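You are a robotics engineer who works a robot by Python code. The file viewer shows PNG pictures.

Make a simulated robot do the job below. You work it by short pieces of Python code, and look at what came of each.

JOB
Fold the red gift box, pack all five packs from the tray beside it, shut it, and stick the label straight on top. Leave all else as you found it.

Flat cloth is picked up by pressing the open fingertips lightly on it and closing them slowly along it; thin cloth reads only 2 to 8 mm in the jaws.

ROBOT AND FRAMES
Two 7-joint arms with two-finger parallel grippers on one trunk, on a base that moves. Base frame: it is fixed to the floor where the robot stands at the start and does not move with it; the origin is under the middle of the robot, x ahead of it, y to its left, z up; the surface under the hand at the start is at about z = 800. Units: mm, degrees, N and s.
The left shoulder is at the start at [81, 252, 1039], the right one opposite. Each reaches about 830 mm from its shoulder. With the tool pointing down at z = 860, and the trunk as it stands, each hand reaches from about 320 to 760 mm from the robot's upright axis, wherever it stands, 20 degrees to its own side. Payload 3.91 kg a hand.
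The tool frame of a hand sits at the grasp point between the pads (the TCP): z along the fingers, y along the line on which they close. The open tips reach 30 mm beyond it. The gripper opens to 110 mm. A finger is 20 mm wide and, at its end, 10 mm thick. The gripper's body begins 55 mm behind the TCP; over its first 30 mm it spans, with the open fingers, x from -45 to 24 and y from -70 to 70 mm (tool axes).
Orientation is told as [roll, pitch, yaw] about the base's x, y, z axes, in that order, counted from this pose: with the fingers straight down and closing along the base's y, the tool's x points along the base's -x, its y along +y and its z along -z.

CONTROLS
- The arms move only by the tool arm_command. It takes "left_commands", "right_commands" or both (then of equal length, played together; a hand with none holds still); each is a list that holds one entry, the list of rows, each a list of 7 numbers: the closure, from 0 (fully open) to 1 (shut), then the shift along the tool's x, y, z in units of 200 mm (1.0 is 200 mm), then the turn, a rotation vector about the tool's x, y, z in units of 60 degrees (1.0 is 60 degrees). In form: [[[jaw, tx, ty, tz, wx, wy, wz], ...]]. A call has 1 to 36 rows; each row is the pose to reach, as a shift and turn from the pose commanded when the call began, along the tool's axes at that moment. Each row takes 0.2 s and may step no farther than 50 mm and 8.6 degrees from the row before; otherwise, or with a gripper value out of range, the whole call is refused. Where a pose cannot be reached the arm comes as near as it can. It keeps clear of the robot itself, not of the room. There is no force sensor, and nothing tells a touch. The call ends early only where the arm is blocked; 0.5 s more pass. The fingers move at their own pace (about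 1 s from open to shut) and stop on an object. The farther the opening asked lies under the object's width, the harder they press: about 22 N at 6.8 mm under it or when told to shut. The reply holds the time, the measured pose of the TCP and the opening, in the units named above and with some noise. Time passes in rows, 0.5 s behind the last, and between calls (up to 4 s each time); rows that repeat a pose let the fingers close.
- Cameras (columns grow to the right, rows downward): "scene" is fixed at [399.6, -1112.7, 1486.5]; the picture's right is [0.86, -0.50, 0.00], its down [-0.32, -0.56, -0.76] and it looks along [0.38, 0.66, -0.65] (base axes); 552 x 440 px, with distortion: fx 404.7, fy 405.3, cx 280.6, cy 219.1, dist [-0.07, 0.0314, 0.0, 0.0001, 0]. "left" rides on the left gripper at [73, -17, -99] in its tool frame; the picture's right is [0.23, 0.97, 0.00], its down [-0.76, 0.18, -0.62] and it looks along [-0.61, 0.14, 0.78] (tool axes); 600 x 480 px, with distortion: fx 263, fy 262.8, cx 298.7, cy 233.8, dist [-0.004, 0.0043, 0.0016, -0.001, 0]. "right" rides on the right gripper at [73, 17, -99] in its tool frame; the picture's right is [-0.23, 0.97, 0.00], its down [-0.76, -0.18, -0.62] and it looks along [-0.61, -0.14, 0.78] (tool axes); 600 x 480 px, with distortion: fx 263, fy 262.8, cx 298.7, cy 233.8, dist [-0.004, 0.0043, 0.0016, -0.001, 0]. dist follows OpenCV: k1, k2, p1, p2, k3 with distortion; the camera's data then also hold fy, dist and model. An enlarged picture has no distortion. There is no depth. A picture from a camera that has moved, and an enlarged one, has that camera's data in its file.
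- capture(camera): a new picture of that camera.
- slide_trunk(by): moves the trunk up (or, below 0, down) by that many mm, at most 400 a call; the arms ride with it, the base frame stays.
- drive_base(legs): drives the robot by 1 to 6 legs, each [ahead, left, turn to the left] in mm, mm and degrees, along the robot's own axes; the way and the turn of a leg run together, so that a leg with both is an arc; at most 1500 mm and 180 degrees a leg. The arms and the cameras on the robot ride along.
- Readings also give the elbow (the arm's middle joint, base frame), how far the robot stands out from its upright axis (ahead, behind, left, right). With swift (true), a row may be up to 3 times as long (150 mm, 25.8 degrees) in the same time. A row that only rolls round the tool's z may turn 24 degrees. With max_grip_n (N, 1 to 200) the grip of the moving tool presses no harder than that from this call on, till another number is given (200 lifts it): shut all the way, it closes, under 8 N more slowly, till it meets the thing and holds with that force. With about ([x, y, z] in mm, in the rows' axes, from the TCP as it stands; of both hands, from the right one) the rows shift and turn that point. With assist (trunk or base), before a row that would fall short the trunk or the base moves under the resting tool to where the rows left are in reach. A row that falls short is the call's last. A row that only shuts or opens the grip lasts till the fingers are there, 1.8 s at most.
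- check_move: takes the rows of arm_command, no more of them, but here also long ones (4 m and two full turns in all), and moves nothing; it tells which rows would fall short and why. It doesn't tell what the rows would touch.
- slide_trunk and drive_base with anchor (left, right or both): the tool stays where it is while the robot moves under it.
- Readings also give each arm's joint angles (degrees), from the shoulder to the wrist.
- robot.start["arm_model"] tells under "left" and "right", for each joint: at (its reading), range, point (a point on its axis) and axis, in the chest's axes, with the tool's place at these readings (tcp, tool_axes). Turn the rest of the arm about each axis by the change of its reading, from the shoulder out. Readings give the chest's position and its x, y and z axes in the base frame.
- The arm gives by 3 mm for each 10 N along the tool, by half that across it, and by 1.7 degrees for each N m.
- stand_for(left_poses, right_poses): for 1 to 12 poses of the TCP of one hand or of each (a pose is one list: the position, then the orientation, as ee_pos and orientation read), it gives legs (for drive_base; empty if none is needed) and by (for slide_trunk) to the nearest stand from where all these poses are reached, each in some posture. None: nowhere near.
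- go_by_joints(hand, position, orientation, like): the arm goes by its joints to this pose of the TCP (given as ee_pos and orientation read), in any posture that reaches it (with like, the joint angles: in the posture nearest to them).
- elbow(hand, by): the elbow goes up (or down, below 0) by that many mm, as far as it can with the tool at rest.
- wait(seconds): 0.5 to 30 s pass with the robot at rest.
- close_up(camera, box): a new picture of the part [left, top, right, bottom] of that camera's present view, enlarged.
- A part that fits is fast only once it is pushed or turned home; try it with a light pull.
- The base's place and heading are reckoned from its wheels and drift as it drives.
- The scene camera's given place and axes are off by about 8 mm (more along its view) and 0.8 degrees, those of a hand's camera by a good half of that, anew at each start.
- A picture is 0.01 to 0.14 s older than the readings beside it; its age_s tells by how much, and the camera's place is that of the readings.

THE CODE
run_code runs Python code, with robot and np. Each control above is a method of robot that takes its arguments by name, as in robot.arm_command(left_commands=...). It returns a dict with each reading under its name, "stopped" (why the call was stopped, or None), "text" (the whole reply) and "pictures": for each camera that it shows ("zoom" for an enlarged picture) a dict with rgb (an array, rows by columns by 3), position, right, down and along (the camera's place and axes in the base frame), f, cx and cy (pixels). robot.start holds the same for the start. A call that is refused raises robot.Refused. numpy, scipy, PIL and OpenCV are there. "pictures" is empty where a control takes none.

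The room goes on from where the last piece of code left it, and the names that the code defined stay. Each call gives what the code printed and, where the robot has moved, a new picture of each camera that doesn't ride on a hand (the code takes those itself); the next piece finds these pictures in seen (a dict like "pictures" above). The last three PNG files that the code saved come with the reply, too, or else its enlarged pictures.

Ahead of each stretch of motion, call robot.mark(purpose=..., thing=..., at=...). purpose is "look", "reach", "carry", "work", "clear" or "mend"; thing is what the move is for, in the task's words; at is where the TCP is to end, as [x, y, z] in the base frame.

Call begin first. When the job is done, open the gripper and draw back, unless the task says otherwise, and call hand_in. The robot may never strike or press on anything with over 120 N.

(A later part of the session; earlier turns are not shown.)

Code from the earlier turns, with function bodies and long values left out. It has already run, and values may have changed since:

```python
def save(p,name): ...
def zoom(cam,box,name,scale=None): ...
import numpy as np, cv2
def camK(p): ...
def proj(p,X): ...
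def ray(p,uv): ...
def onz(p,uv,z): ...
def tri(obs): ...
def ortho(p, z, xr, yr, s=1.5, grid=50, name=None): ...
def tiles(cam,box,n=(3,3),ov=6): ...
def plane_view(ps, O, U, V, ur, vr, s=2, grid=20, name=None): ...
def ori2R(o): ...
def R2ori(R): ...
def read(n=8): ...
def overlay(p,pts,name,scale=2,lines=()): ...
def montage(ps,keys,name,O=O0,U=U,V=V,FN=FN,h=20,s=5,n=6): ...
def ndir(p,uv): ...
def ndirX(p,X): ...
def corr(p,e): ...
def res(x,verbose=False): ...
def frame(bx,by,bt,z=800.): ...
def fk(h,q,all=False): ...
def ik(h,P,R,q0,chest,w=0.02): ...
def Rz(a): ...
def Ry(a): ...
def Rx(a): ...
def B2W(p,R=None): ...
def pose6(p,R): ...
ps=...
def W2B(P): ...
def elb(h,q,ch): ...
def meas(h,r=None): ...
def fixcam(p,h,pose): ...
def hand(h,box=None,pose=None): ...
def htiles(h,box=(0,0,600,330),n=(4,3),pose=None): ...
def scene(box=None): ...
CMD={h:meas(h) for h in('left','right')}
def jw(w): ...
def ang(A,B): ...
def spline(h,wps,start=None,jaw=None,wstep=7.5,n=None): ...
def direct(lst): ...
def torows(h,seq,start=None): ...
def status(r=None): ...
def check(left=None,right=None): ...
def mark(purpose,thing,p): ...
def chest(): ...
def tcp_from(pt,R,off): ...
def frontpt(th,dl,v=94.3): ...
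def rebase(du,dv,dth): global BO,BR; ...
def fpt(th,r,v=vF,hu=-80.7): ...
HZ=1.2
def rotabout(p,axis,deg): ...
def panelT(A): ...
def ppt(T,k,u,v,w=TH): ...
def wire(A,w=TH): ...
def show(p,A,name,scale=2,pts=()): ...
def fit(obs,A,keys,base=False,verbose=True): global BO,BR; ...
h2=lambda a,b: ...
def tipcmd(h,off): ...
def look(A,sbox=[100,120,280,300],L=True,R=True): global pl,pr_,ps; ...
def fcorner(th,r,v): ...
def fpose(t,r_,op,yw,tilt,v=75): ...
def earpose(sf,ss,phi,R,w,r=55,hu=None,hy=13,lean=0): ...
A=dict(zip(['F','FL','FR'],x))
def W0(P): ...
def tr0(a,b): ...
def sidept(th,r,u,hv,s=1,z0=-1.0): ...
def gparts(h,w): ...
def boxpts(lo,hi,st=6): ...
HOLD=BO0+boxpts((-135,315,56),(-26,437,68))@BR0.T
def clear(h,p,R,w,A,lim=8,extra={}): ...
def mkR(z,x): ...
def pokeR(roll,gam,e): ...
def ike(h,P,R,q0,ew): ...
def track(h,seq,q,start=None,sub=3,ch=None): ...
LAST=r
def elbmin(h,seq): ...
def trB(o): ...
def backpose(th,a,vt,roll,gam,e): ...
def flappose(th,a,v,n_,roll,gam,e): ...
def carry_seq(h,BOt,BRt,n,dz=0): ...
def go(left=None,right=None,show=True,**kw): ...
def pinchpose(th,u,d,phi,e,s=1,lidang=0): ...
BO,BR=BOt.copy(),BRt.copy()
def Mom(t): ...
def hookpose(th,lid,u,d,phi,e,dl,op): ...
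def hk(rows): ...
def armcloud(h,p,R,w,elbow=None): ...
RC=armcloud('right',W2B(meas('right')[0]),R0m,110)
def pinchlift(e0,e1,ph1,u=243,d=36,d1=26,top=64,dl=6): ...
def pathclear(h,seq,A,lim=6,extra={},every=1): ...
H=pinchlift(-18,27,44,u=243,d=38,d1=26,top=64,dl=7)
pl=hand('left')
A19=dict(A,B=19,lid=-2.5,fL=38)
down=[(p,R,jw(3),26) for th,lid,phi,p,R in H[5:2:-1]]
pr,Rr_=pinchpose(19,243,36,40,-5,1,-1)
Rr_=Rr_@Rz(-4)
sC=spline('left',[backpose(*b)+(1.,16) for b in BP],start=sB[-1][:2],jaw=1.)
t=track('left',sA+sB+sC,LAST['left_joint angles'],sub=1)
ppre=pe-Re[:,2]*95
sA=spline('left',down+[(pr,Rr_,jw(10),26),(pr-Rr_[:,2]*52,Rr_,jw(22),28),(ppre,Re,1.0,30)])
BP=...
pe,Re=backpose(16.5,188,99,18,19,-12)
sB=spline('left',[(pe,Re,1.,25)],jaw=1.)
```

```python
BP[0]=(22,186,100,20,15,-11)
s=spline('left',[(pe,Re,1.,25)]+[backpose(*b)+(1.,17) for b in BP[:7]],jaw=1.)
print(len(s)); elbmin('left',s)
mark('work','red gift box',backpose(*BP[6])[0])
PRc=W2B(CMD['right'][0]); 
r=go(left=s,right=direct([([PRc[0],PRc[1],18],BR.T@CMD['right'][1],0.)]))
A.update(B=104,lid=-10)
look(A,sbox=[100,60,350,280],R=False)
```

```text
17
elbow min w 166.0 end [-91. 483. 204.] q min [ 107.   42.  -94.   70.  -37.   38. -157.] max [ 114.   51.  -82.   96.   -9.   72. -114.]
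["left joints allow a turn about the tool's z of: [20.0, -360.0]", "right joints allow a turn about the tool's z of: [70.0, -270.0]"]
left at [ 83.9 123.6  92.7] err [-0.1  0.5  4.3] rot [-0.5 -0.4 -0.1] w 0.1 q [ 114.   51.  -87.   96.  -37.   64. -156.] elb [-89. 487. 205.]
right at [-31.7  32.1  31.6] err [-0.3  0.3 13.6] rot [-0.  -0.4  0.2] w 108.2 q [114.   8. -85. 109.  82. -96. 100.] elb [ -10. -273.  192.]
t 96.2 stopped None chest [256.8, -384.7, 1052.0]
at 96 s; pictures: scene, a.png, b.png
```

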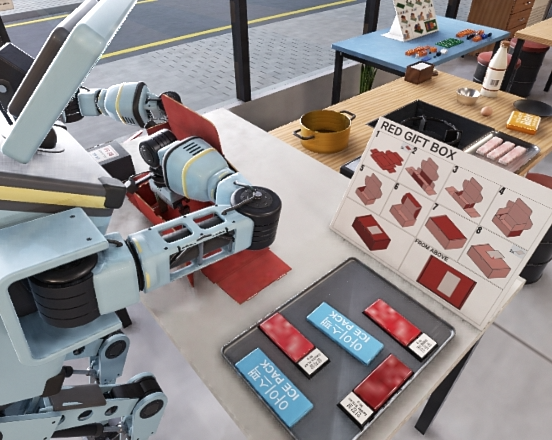

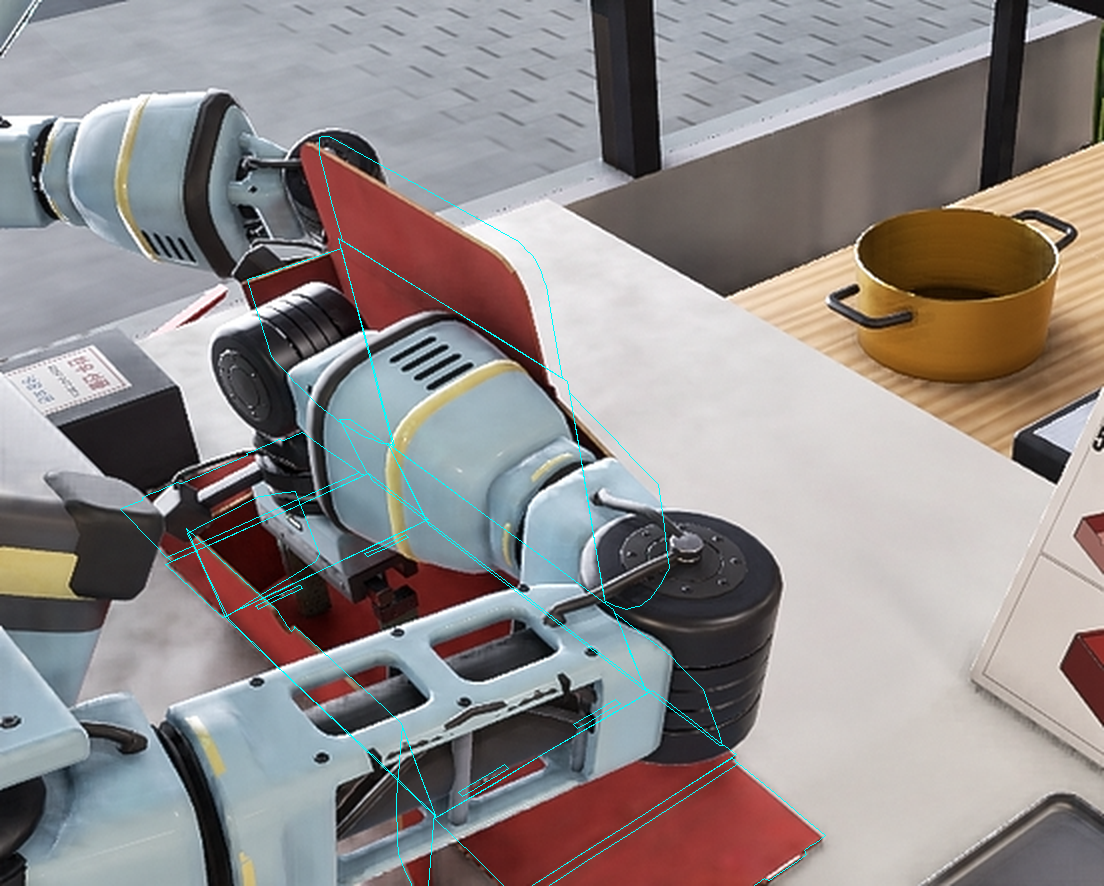

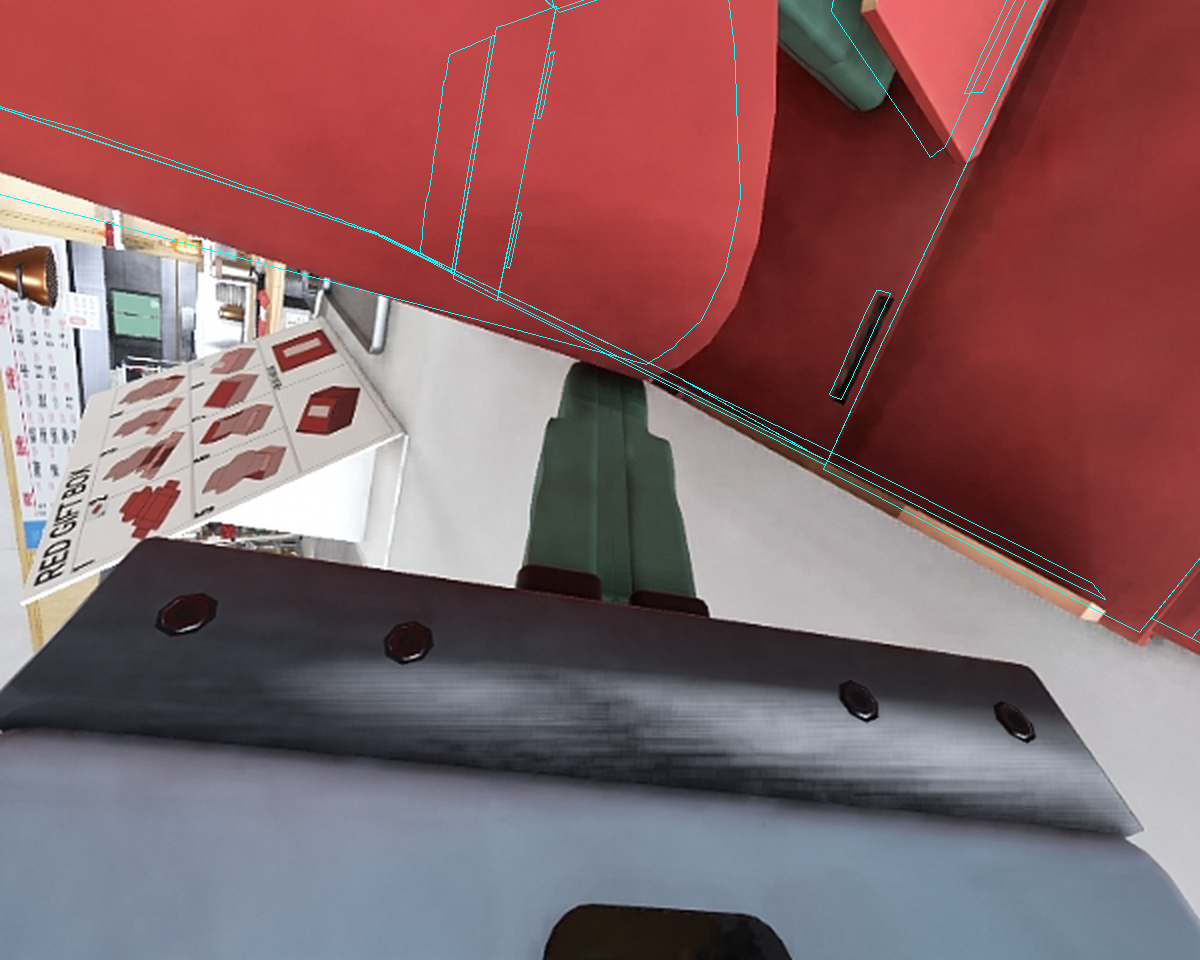

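```python
pz=hand('left',[250,140,400,260])
obs=[(pl,h2(905,512),'BL',157,178),(pl,h2(1100,610),'BL',144.8,202.7),(ps,h2(244,281),'fL',290.6,189),(ps,h2(335,251),'fL',316,117.6),(ps,h2(553,392),'lid',323,-117.6),(pl,h2(668,385),'B',163,125.6)]
x=fit(obs,A,['B','lid','fL','BL'])
A2=dict(A,B=x[0],lid=x[1],fL=x[2],BL=x[3]); show(pz,A2,'b.png'); show(ps,A2,'a.png')
P,R=meas('left'); p=W2B(P); Rb=BR.T@R; t=np.radians(x[0]); ad=np.array([np.cos(t),0,np.sin(t)]); n=np.array([-np.sin(t),0,np.cos(t)])
for sx in(10,):
  for sy in(-10,10):
    c=p+Rb@np.array([sx,sy,30.])-np.array([81.5,0,HZ]); print(sy,'a',round(c@ad,1),'n',round(c@n,1),'v',round(c[1],1))
```

```text
{'B': np.float64(102.1), 'lid': np.float64(-4.4), 'fL': np.float64(32.0), 'BL': np.float64(-0.4)} base [] res mm [-1.4 -1.5 -3.8 -2.5  0.4  0.4 -2.3  1.4  1.8 -2.4  0.9  0.5]
-10 a 88.6 n -3.4 v 95.9
10 a 72.2 n 1.2 v 106.4
at 96 s; pictures: b.png, a.png
```

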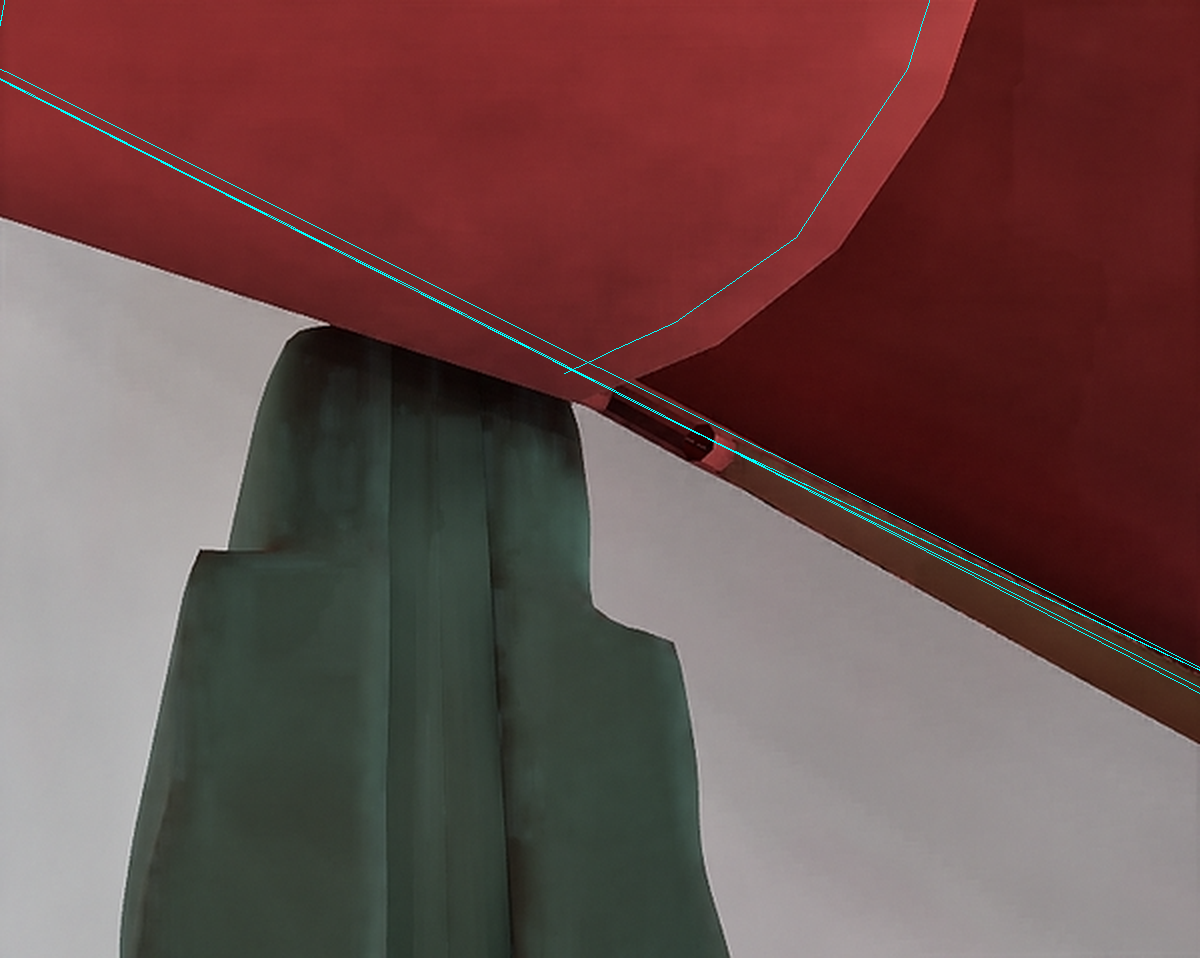

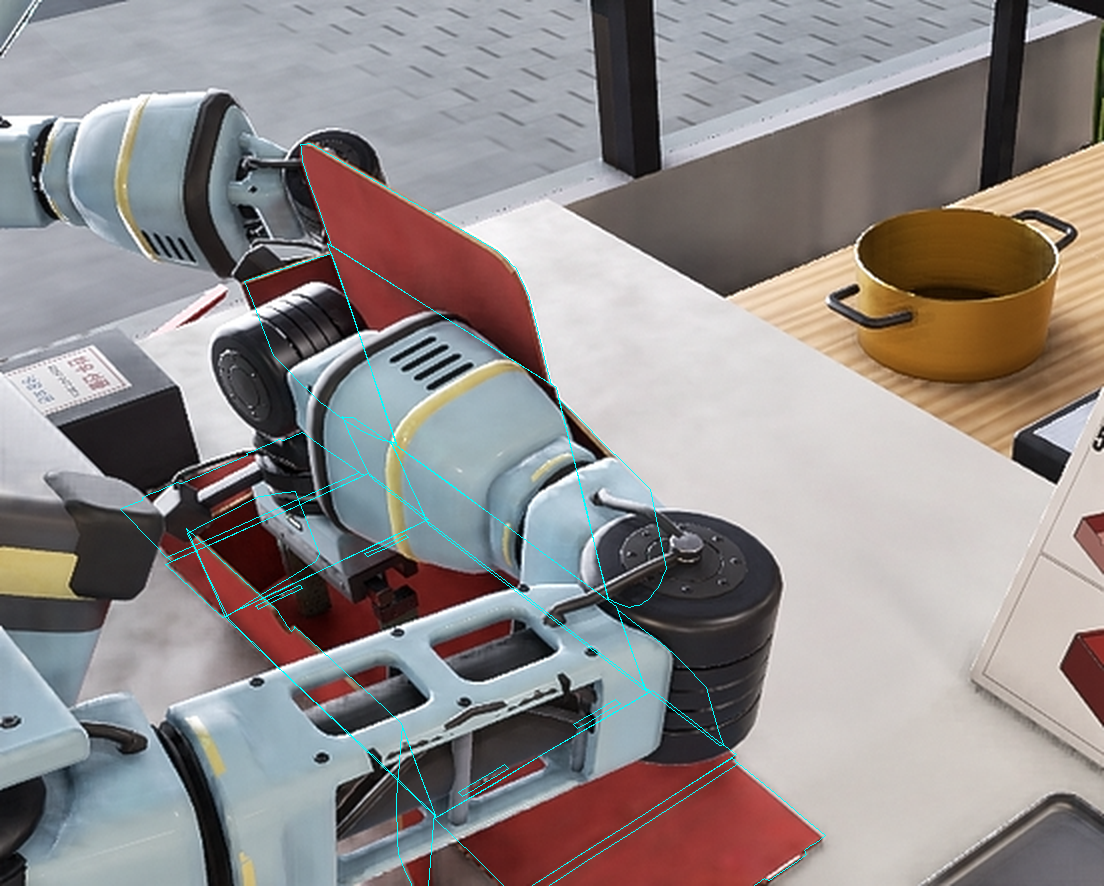

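```python
s=spline('left',[backpose(*b)+(1.,12) for b in [(120,67,107,88,-14,33),(135,67,107,89,-13,34),(145,67,107,90,-13,35)]],jaw=1.)
mark('work','red gift box',W2B(s[-1][0]))
r=go(left=s)
A.update(B=141,lid=-58,fL=35)
look(A,sbox=[100,60,350,280],R=False)
```

```text
["left joints allow a turn about the tool's z of: [20.0, -360.0]"]
left at [ 44.2 123.7  72.5] err [0.4 0.4 8.2] rot [-0.7 -0.3  0.2] w 0.1 q [ 115.   56.  -91.  109.  -44.   55. -153.] elb [-115.  507.  208.]
right at [-31.8  32.2  31.6] err [-0.4  0.3 13.6] rot [-0.  -0.4  0.2] w 108.2 q [114.   8. -85. 109.  82. -96. 100.] elb [ -10. -273.  192.]
t 97.4 stopped None chest [256.3, -384.7, 1053.4]
at 98 s; pictures: scene, a.png, b.png
```

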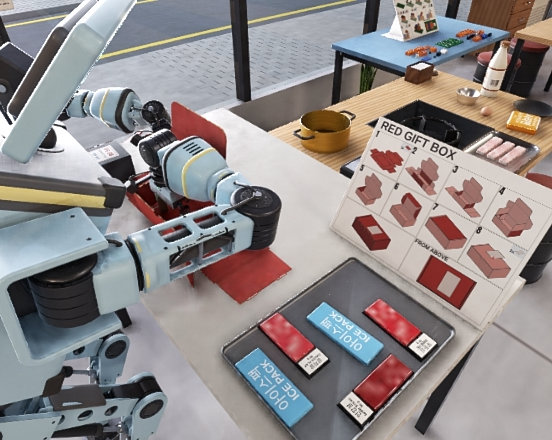

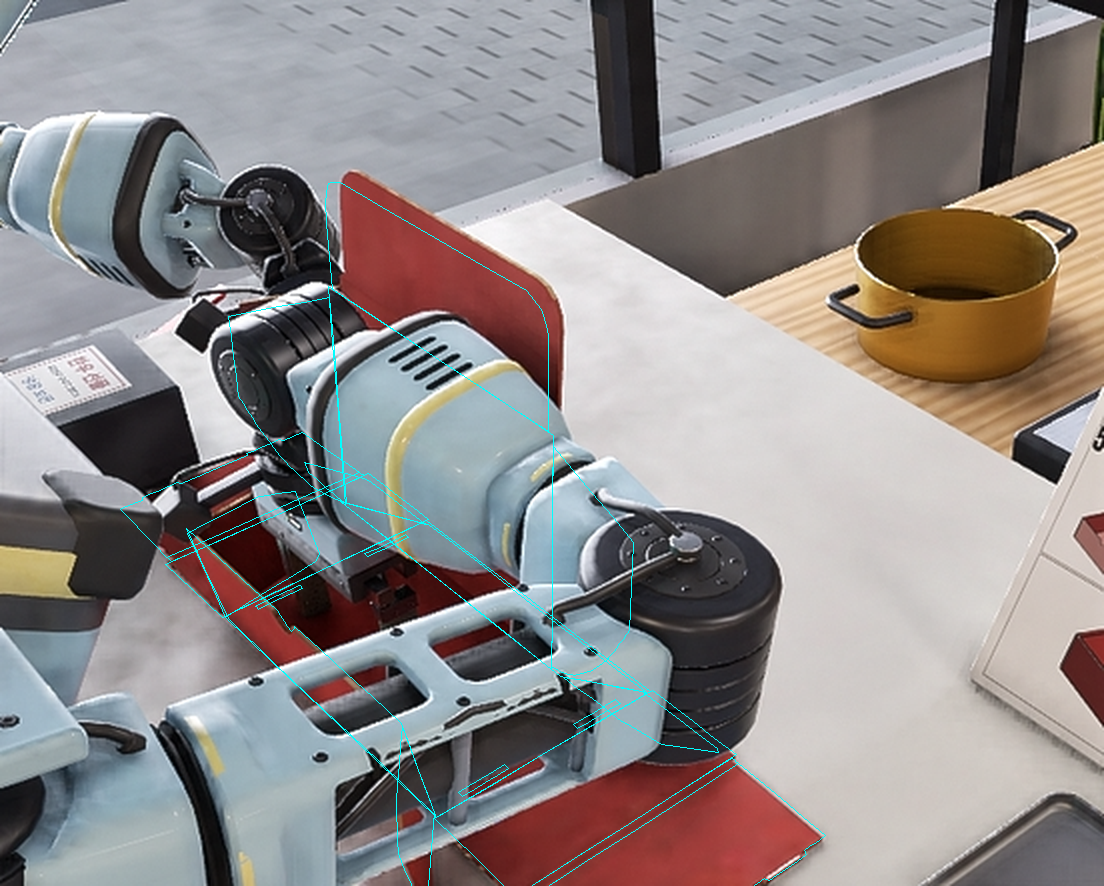

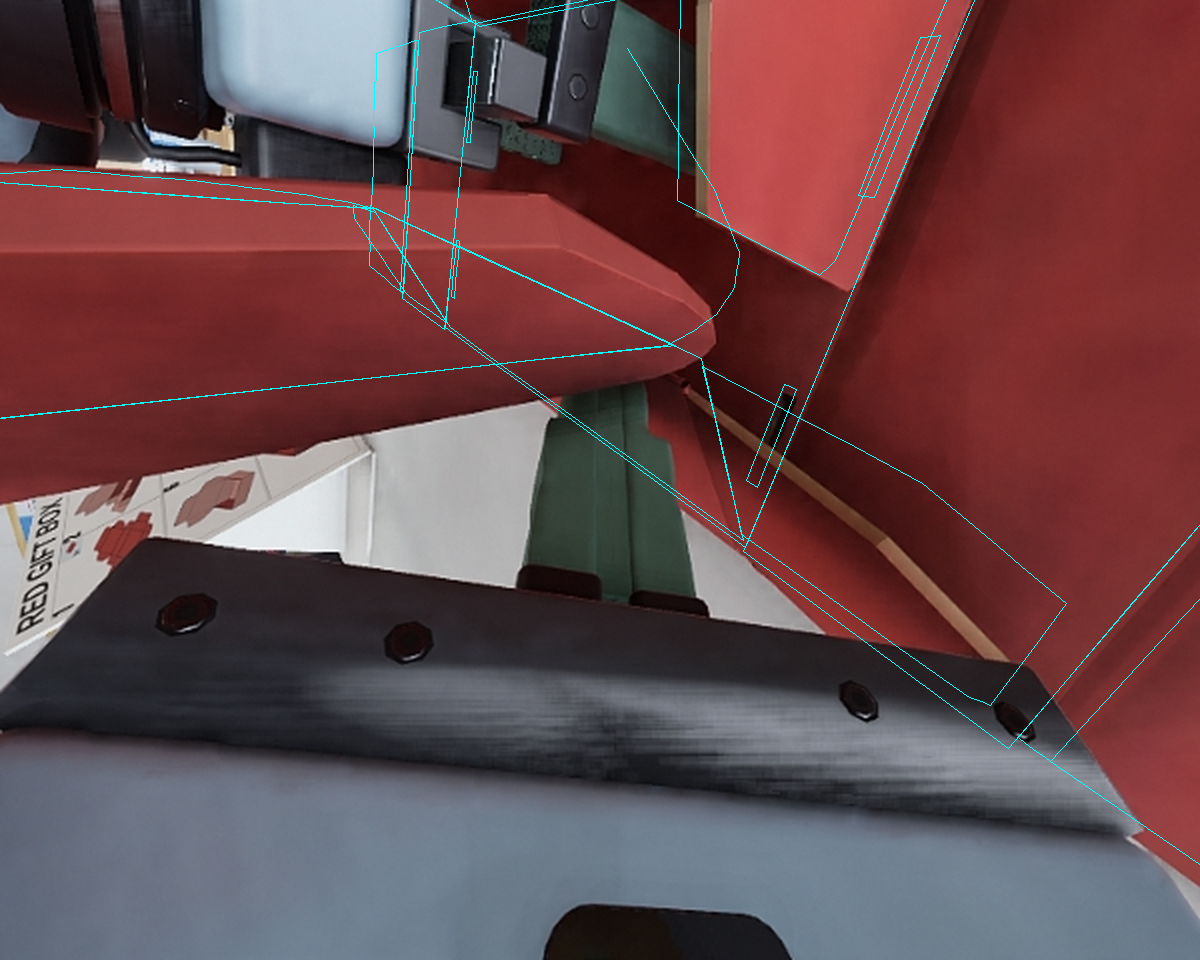

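```python
obs=[(pl,h2(880,541),'BL',157,178),(pl,h2(684,381),'B',163,125.6),(ps,h2(345,174),'tuck',393,107),(ps,h2(556,295),'tuck',393,-107),(pl,h2(552,220),'fL',233,189)]
x=fit(obs,A,['B','lid','fL','BL'])
x=fit(obs,dict(A,BL=0),['B','lid','fL'])
A2=dict(A,B=x[0],lid=x[1],fL=x[2]); show(pl,A2,'b.png')
P,R=meas('left'); p=W2B(P); Rb=BR.T@R; t=np.radians(x[0]); ad=np.array([np.cos(t),0,np.sin(t)]); n=np.array([-np.sin(t),0,np.cos(t)])
for sx in(10,):
  for sy in(-10,10):
    c=p+Rb@np.array([sx,sy,30.])-np.array([81.5,0,HZ]); print(sy,'a',round(c@ad,1),'n',round(c@n,1),'v',round(c[1],1))
print(clear('left',p,Rb,0,A2,lim=12))
```

```text
{'B': np.float64(136.7), 'lid': np.float64(-55.4), 'fL': np.float64(31.9), 'BL': np.float64(-8.1)} base [] res mm [-1.3 -1.5 -0.2 -1.7 -1.1 -1.2  1.   0.6 -0.7  0.2]
{'B': np.float64(135.2), 'lid': np.float64(-53.4), 'fL': np.float64(32.1)} base [] res mm [ 3.  -5.6 -1.8 -0.2 -1.8 -3.   0.5 -1.  -2.2  0.6]
-10 a 83.3 n -7.8 v 95.7
10 a 71.7 n 3.9 v 107.0
{'tip/B': -2.9, 'tip/lid': 2.3, 'tip/BL': 5.9, 'tip/fL': 5.6, 'fing/B': 6.8, 'fing/lid': 5.0, 'fing/BL': 5.3, 'fing/fL': 5.5, 'body/BL': 6.6, 'body/fL': 3.8, 'cam/fL': 1.9}
at 98 s; pictures: b.png
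```

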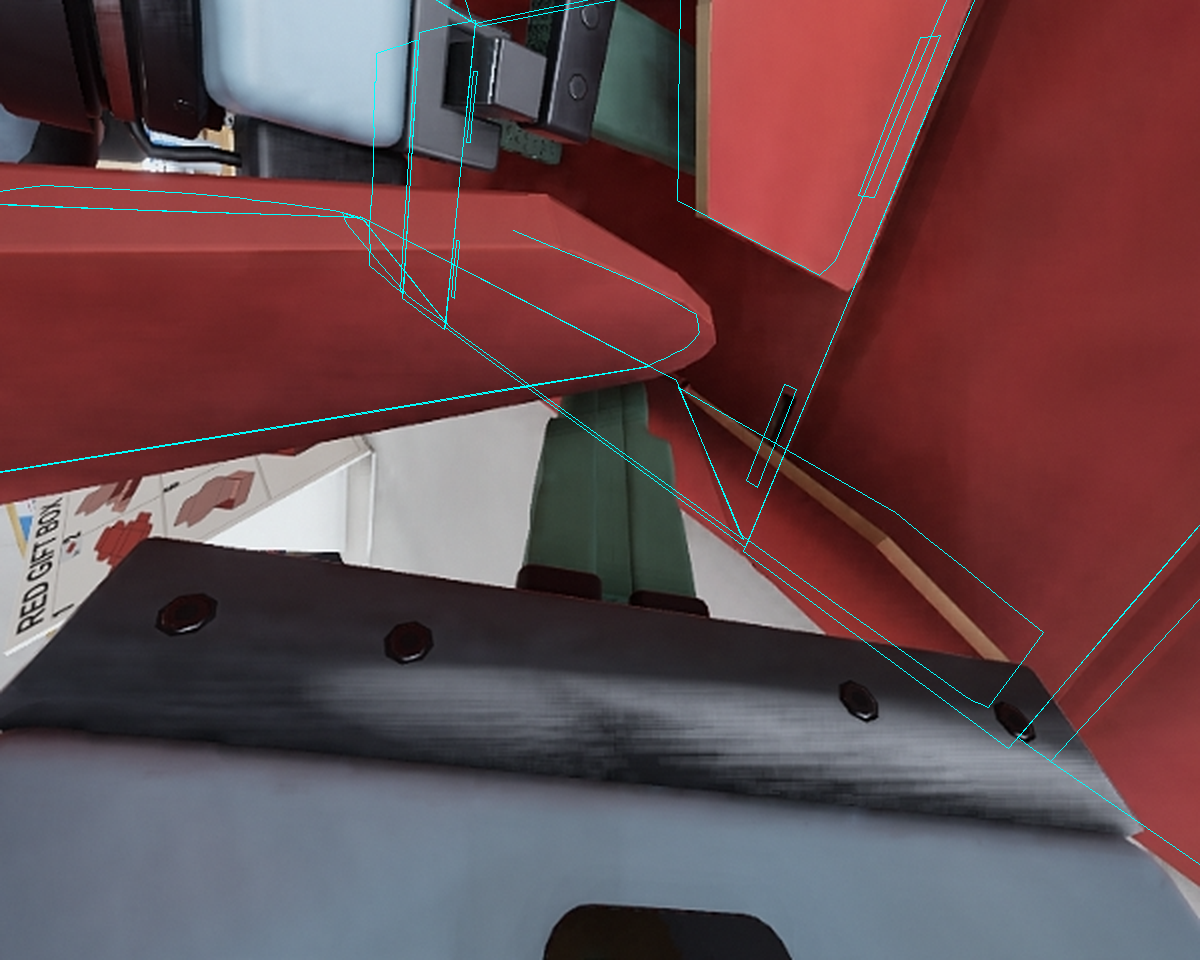

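```python
def toolR(tilt,psi,xh=(-1,0,0)):
    t,p=np.radians([tilt,psi]); return mkR([np.sin(t)*np.sin(p),-np.sin(t)*np.cos(p),-np.cos(t)],xh)
def touch(T,pt,R,gap=0,op=0):
    """closed fingertips against the outer face of panel T at flat point pt"""
    n=T[:3,2]; cs=[np.array([sx,sy,30.]) for sx in(-10,10) for sy in(-10-op/2,10+op/2)]; h=np.array([n@(R@c) for c in cs]); w=np.exp((h-h.max())/2.0); c=(np.array(cs)*w[:,None]).sum(0)/w.sum()
    return tcp_from((T@[pt[0],pt[1],0,1])[:3]-n*(gap+h.max()-n@(R@c)),R,c)
A70=dict(A,B=70,lid=-18,fL=37,BL=0)
wp=[]
for th,a in [(120,69),(95,67),(72,60)]:
    R=toolR(56,-16-(137-th)*0.2,(-1,0,0.15)); wp.append((dict(A70,B=th,lid=-18 if th<110 else -35),touch(panelT(dict(B=th))['B'],(81.5+a,108),R),R))
R=toolR(55,-32,(-1,0,0.25)); wp.append((A70,touch(panelT(dict(B=62))['BL'],(81.5+46,140),R),R))
for th,ph,psi,gap in [(68,0,-32,4),(75,22,-28,0),(75,48,-22,0),(73,74,-16,0),(69,100,-12,0),(64,125,-10,0),(60,148,-8,0),(57,168,-6,0)]:
    R=toolR(52,psi,(-1,0,0.25)); a_=dict(A70,B=th,BL=ph); wp.append((a_,touch(panelT(a_)['BL'],(81.5+34,125.3+54),R,gap),R))
for a_,p,R in wp: print(a_['B'],a_['BL'],p.round(0),clear('left',p,R,0,a_,lim=10,extra={'R':RC}))
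s=spline('left',[(p,R,1.,26) for a_,p,R in wp],jaw=1.); print(len(s)); elbmin('left',s)
```

```text
120 0 [ 67. 124.  84.] {'tip/B': 1.1, 'tip/lid': 7.6, 'tip/BL': 9.3, 'cam/fL': 4.2}
95 0 [ 98. 124.  87.] {'tip/B': 0.4, 'tip/lid': 3.9, 'tip/BL': 7.0, 'tip/fL': 8.0, 'fing/BL': 8.9, 'fing/lid': 8.9, 'fing/fL': 9.2, 'cam/fL': 3.9}
72 0 [122. 131.  67.] {'tip/B': 0.3, 'tip/BL': 4.4, 'tip/lid': 6.4, 'tip/fL': 7.2, 'fing/B': 4.9, 'fing/BL': 5.5, 'fing/lid': 3.7, 'fing/fL': 3.7, 'body/lid': 8.2, 'body/fL': -6.9, 'cam/fL': 6.6}
70 0 [125. 164.  49.] {'tip/BL': 6.7}
68 0 [120. 201.  42.] {'tip/BL': 4.3, 'fing/BL': 7.5}
75 22 [ 91. 202.  48.] {'tip/BL': 0.6, 'fing/BL': 9.5}
75 48 [ 69. 190.  52.] {'tip/BL': 1.3}
73 74 [ 55. 171.  58.] {'tip/BL': 0.7, 'body/fL': 5.0}
69 100 [ 40. 147.  65.] {'tip/BL': 0.6}
64 125 [ 49. 125.  65.] {'tip/BL': 1.3}
60 148 [ 65. 107.  62.] {'tip/BL': 0.3, 'block/fL': 2.8}
57 168 [83. 92. 61.] {'tip/BL': 0.2, 'fing/BL': 9.9, 'block/fL': -7.3, 'wrist/fL': 7.2}
14
elbow min w 208.0 end [-88. 483. 222.] q min [ 116.   41.  -95.   75.  -52.   46. -156.] max [ 119.   61.  -91.  112.  -37.   84. -134.]
at 98 s; pictures: none, as the robot has not moved
```

```python
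wp=[]
for th,a,ti,ps_ in [(120,68,58,-19),(95,60,62,-22),(72,48,64,-28)]:
    R=toolR(ti,ps_,(-1,0,0.1)); wp.append((dict(A70,B=th,lid=-18 if th<110 else -35),touch(panelT(dict(B=th))['B'],(81.5+a,109),R),R))
R=toolR(62,-32,(-1,0,0.2)); wp.append((A70,touch(panelT(dict(B=61))['BL'],(81.5+42,140),R),R))
for th,ph,psi,gap in [(68,0,-32,5),(75,22,-28,0),(75,48,-24,0),(73,74,-18,0),(69,100,-13,0),(64,125,-8,0),(60,148,-3,0),(56,168,1,0)]:
    R=toolR(60,psi,(-1,0,0.25)); a_=dict(A70,B=th,BL=ph); wp.append((a_,touch(panelT(a_)['BL'],(81.5+36,125.3+54),R,gap),R))
for a_,p,R in wp: print(a_['B'],a_['BL'],p.round(0),clear('left',p,R,0,a_,lim=10,extra={'R':RC}))
s=spline('left',[(p,R,1.,22) for a_,p,R in wp],jaw=1.); print(len(s)); elbmin('left',s)
```

```text
120 0 [ 67. 126.  82.] {'tip/B': 0.5, 'tip/lid': 7.7, 'tip/BL': 8.5, 'fing/BL': 9.8}
95 0 [ 98. 128.  78.] {'tip/B': 0.5, 'tip/BL': 5.9, 'tip/lid': 7.0, 'tip/fL': 9.5, 'fing/BL': 8.4}
72 0 [119. 133.  50.] {'tip/B': 0.8, 'tip/BL': 5.6, 'fing/BL': 5.6, 'fing/B': 5.7, 'body/fL': 4.0}
70 0 [125. 165.  41.] {'tip/BL': 7.0, 'body/table': 4.9}
68 0 [123. 202.  39.] {'tip/BL': 5.1, 'body/table': 6.6}
75 22 [ 92. 202.  45.] {'tip/BL': 1.1}
75 48 [ 71. 190.  50.] {'tip/BL': 1.0}
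73 74 [ 55. 171.  56.] {'tip/BL': 0.3}
69 100 [ 40. 149.  63.] {'tip/BL': 0.2}
64 125 [ 49. 126.  63.] {'tip/BL': 1.0}
60 148 [ 64. 107.  62.] {'tip/BL': 0.2, 'block/fL': 7.4}
56 168 [82. 94. 61.] {'tip/BL': 0.7, 'block/fL': -1.2}
16
elbow min w 186.0 end [-107.  499.  208.] q min [ 111.   41.  -94.   70.  -49.   36. -164.] max [ 116.   61.  -88.  111.  -33.   88. -139.]
at 98 s; pictures: none, as the robot has not moved
```

```python
wp[3]=(wp[3][0],wp[3][1]+[1,0,3],wp[3][2]); wp[4]=(wp[4][0],wp[4][1]+[1,0,2],wp[4][2])
s=spline('left',[(p,R,1.,22) for a_,p,R in wp],jaw=1.)
mark('work','red gift box',wp[-1][1])
r=go(left=s)
A.update(B=57,lid=-18,fL=37,BL=165)
look(A,sbox=[100,60,350,280],R=True)
```

```text
["left joints allow a turn about the tool's z of: [40.0, -360.0]"]
left at [81.  95.6 63. ] err [-1.3  1.5  1.7] rot [ 0.1 -0.1 -0.4] w 0.1 q [ 115.   55.  -94.  110.  -49.   37. -139.] elb [-106.  501.  208.]
right at [-31.7  32.1  31.6] err [-0.3  0.3 13.6] rot [-0.  -0.4  0.2] w 108.2 q [114.   8. -85. 109.  82. -96. 100.] elb [ -10. -273.  192.]
t 101.4 stopped None chest [256.6, -384.3, 1053.6]
at 101 s; pictures: scene, a.png, b.png, c.png
```

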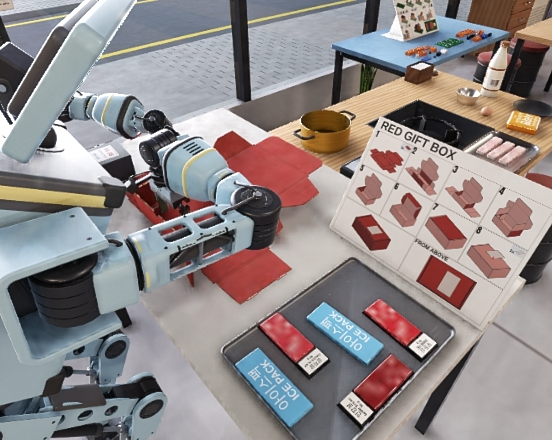

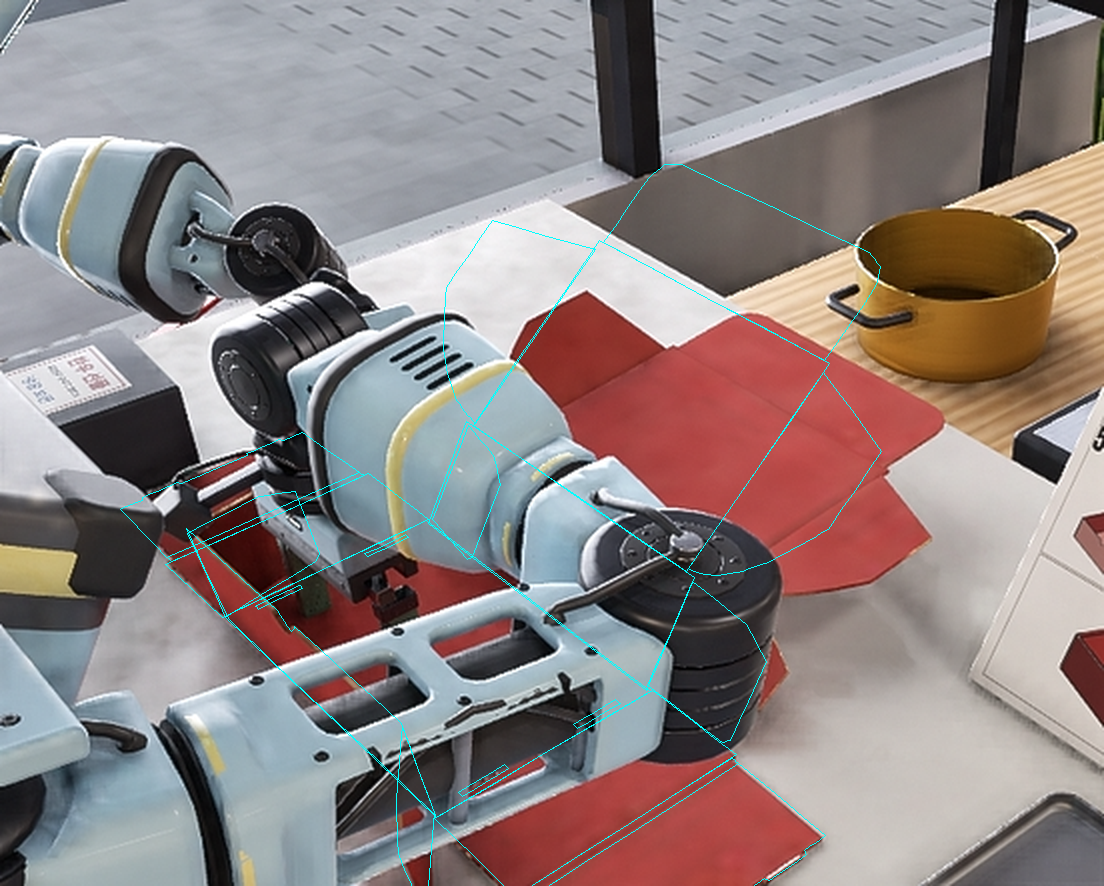

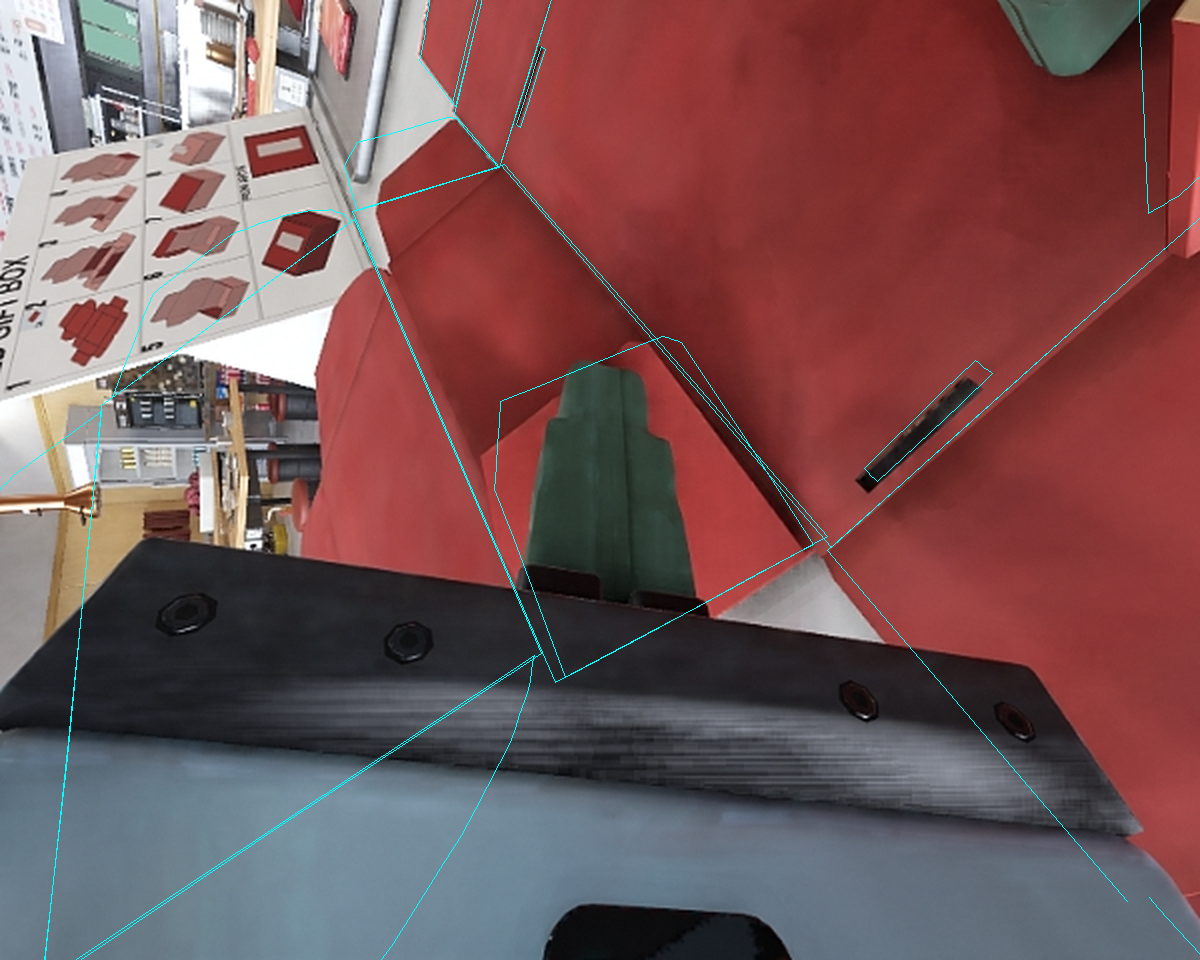

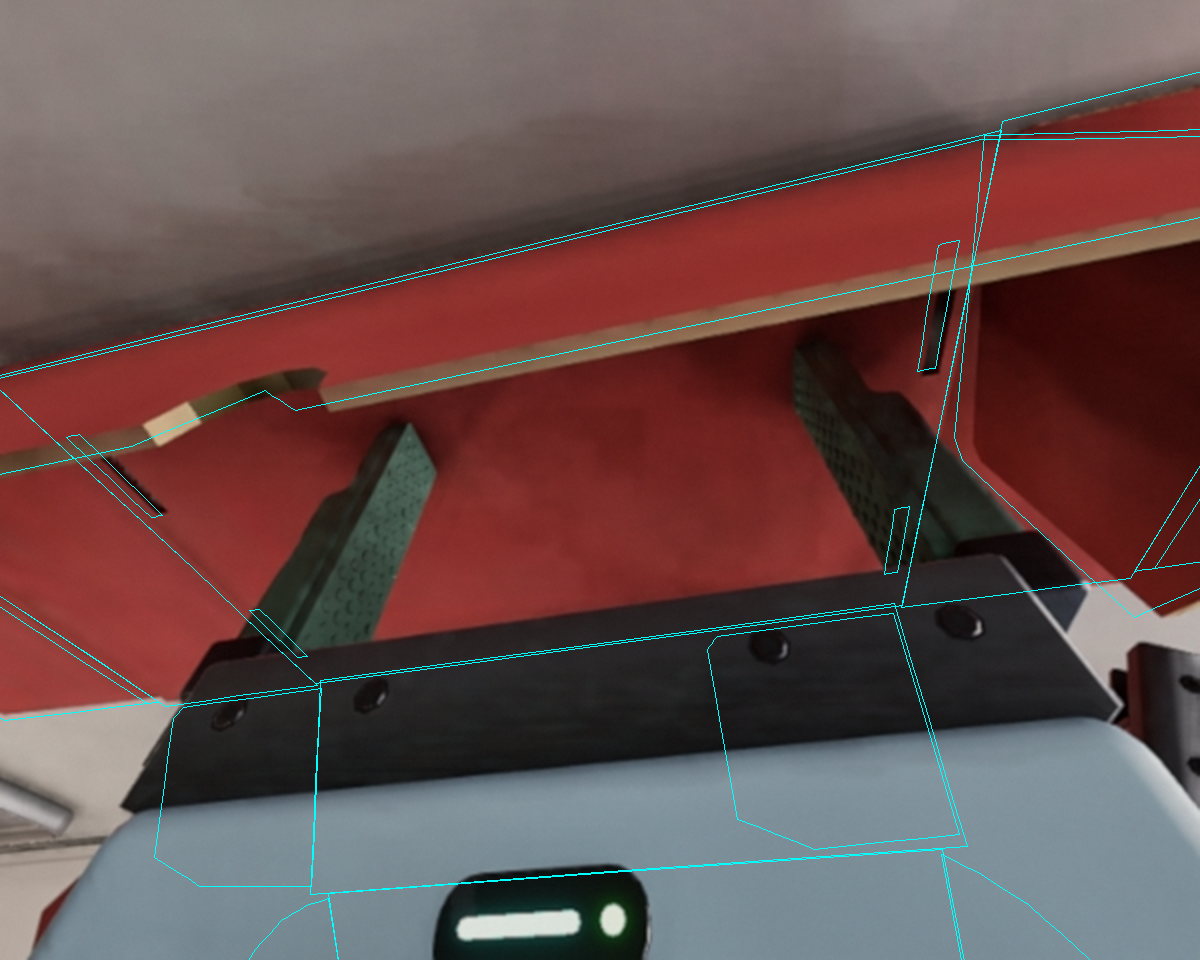

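```python
obs=[(pl,h2(390,270),'B',163,-125.6),(ps,h2(931,539),'fR',290.6,-189),(ps,h2(872,583),'fR',233,-189),(ps,h2(586,291),'fL',290.6,189),(ps,h2(888,468),'lid',323,-117.6),(pl,h2(630,342),'BL',89.5,202.7),(pl,h2(482,455),'BL',144.8,202.7),(pl,h2(378,195),'BR',157,-178)]
x=fit(obs,dict(A,B=36,lid=-30,BL=150),['B','lid','fL','BL','BR'])
A2=dict(A,B=x[0],lid=x[1],fL=x[2],BL=x[3],BR=x[4]); show(pl,A2,'b.png'); show(ps,A2,'a.png')
P,R=meas('left'); p=W2B(P); Rb=BR.T@R; print(clear('left',p,Rb,0,A2,lim=15))
```

```text
{'B': np.float64(32.7), 'lid': np.float64(-27.0), 'fL': np.float64(37.4), 'BL': np.float64(148.9), 'BR': np.float64(9.5)} base [] res mm [ 1.2 -1.9  0.6 -1.  -0.7 -1.5 -0.5 -0.3  0.3  1.7  0.4 -2.   0.9 -0.4 -7.4  8. ]
{'tip/BL': -2.0, 'fing/BL': 14.8}
at 101 s; pictures: b.png, a.png
```

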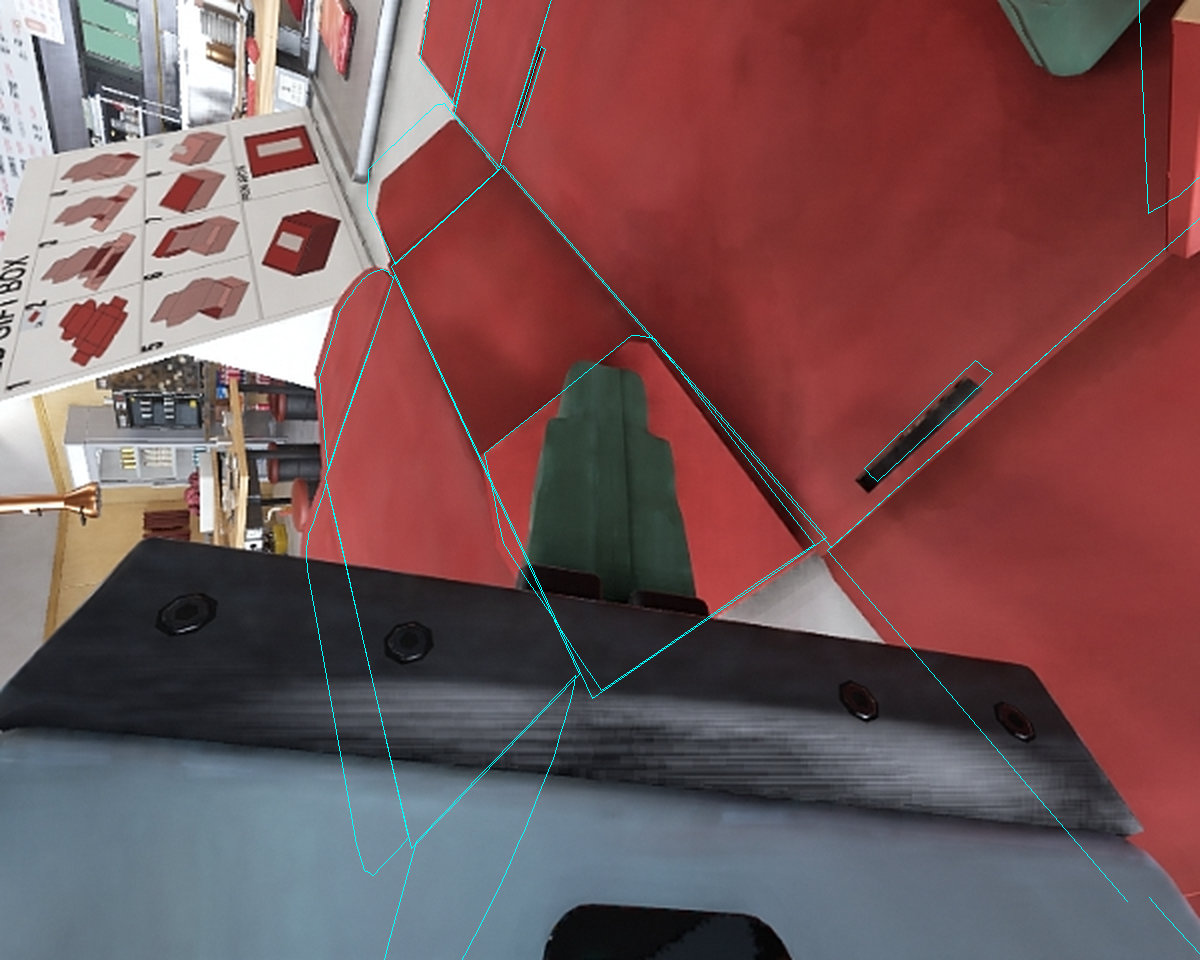

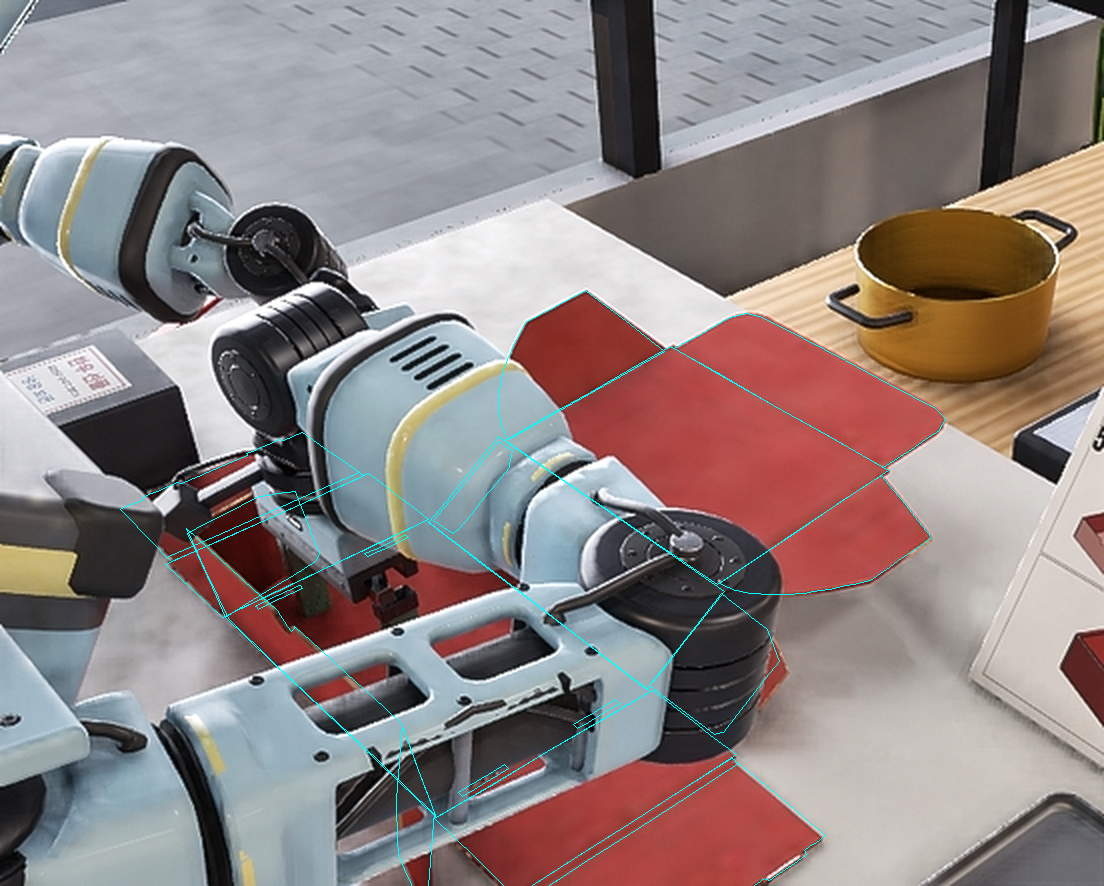

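```python
wp=[]
for th,ph,ti,psi,gap in [(48,128,58,-2,0),(60,102,54,-4,0),(65,74,48,-5,2)]:
    R=toolR(ti,psi,(-1,0,0.2)); a_=dict(A,B=th,lid=-27,BL=ph); wp.append((touch(panelT(a_)['BL'],(81.5+38,125.3+55),R,gap),R,1.,24))
wp.append((np.array([42,215,92.]),toolR(25,0),jw(45),30))
s=spline('left',wp,jaw=1.); print(len(s)); elbmin('left',s)
print(pathclear('left',s[4:],dict(A,B=66,lid=-27,BL=78),10,{'R':RC}))
mark('clear','red gift box',wp[-1][0])
r=go(left=s)
A.update(B=64,lid=-26,fL=37,BL=78)
look(A,sbox=[80,60,330,280],R=False)
Hh=(HOLD-BO)@BR; print(Hh.min(0).round(0),Hh.max(0).round(0))
```

```text
8
elbow min w 213.0 end [-153.  535.  271.] q min [ 116.   57. -100.  112.  -71.   40. -141.] max [ 135.   64.  -94.  120.  -49.   68. -127.]
{}
["left joints allow a turn about the tool's z of: [40.0, -310.0]"]
left at [ 41.6 217.5  95.2] err [-0.4  2.5  3.2] rot [ 0.1 -0.2  0.2] w 44.5 q [ 135.   65.  -98.  120.  -71.   68. -126.] elb [-154.  537.  264.]
right at [-31.7  32.1  31.6] err [-0.3  0.3 13.6] rot [-0.  -0.4  0.2] w 108.2 q [115.   8. -85. 109.  83. -97. 100.] elb [  -8. -276.  189.]
t 103.5 stopped None chest [256.1, -384.1, 1049.9]
[-115.  301.   56.] [ -2. 426.  68.]
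at 103 s; pictures: scene, a.png, b.png
```

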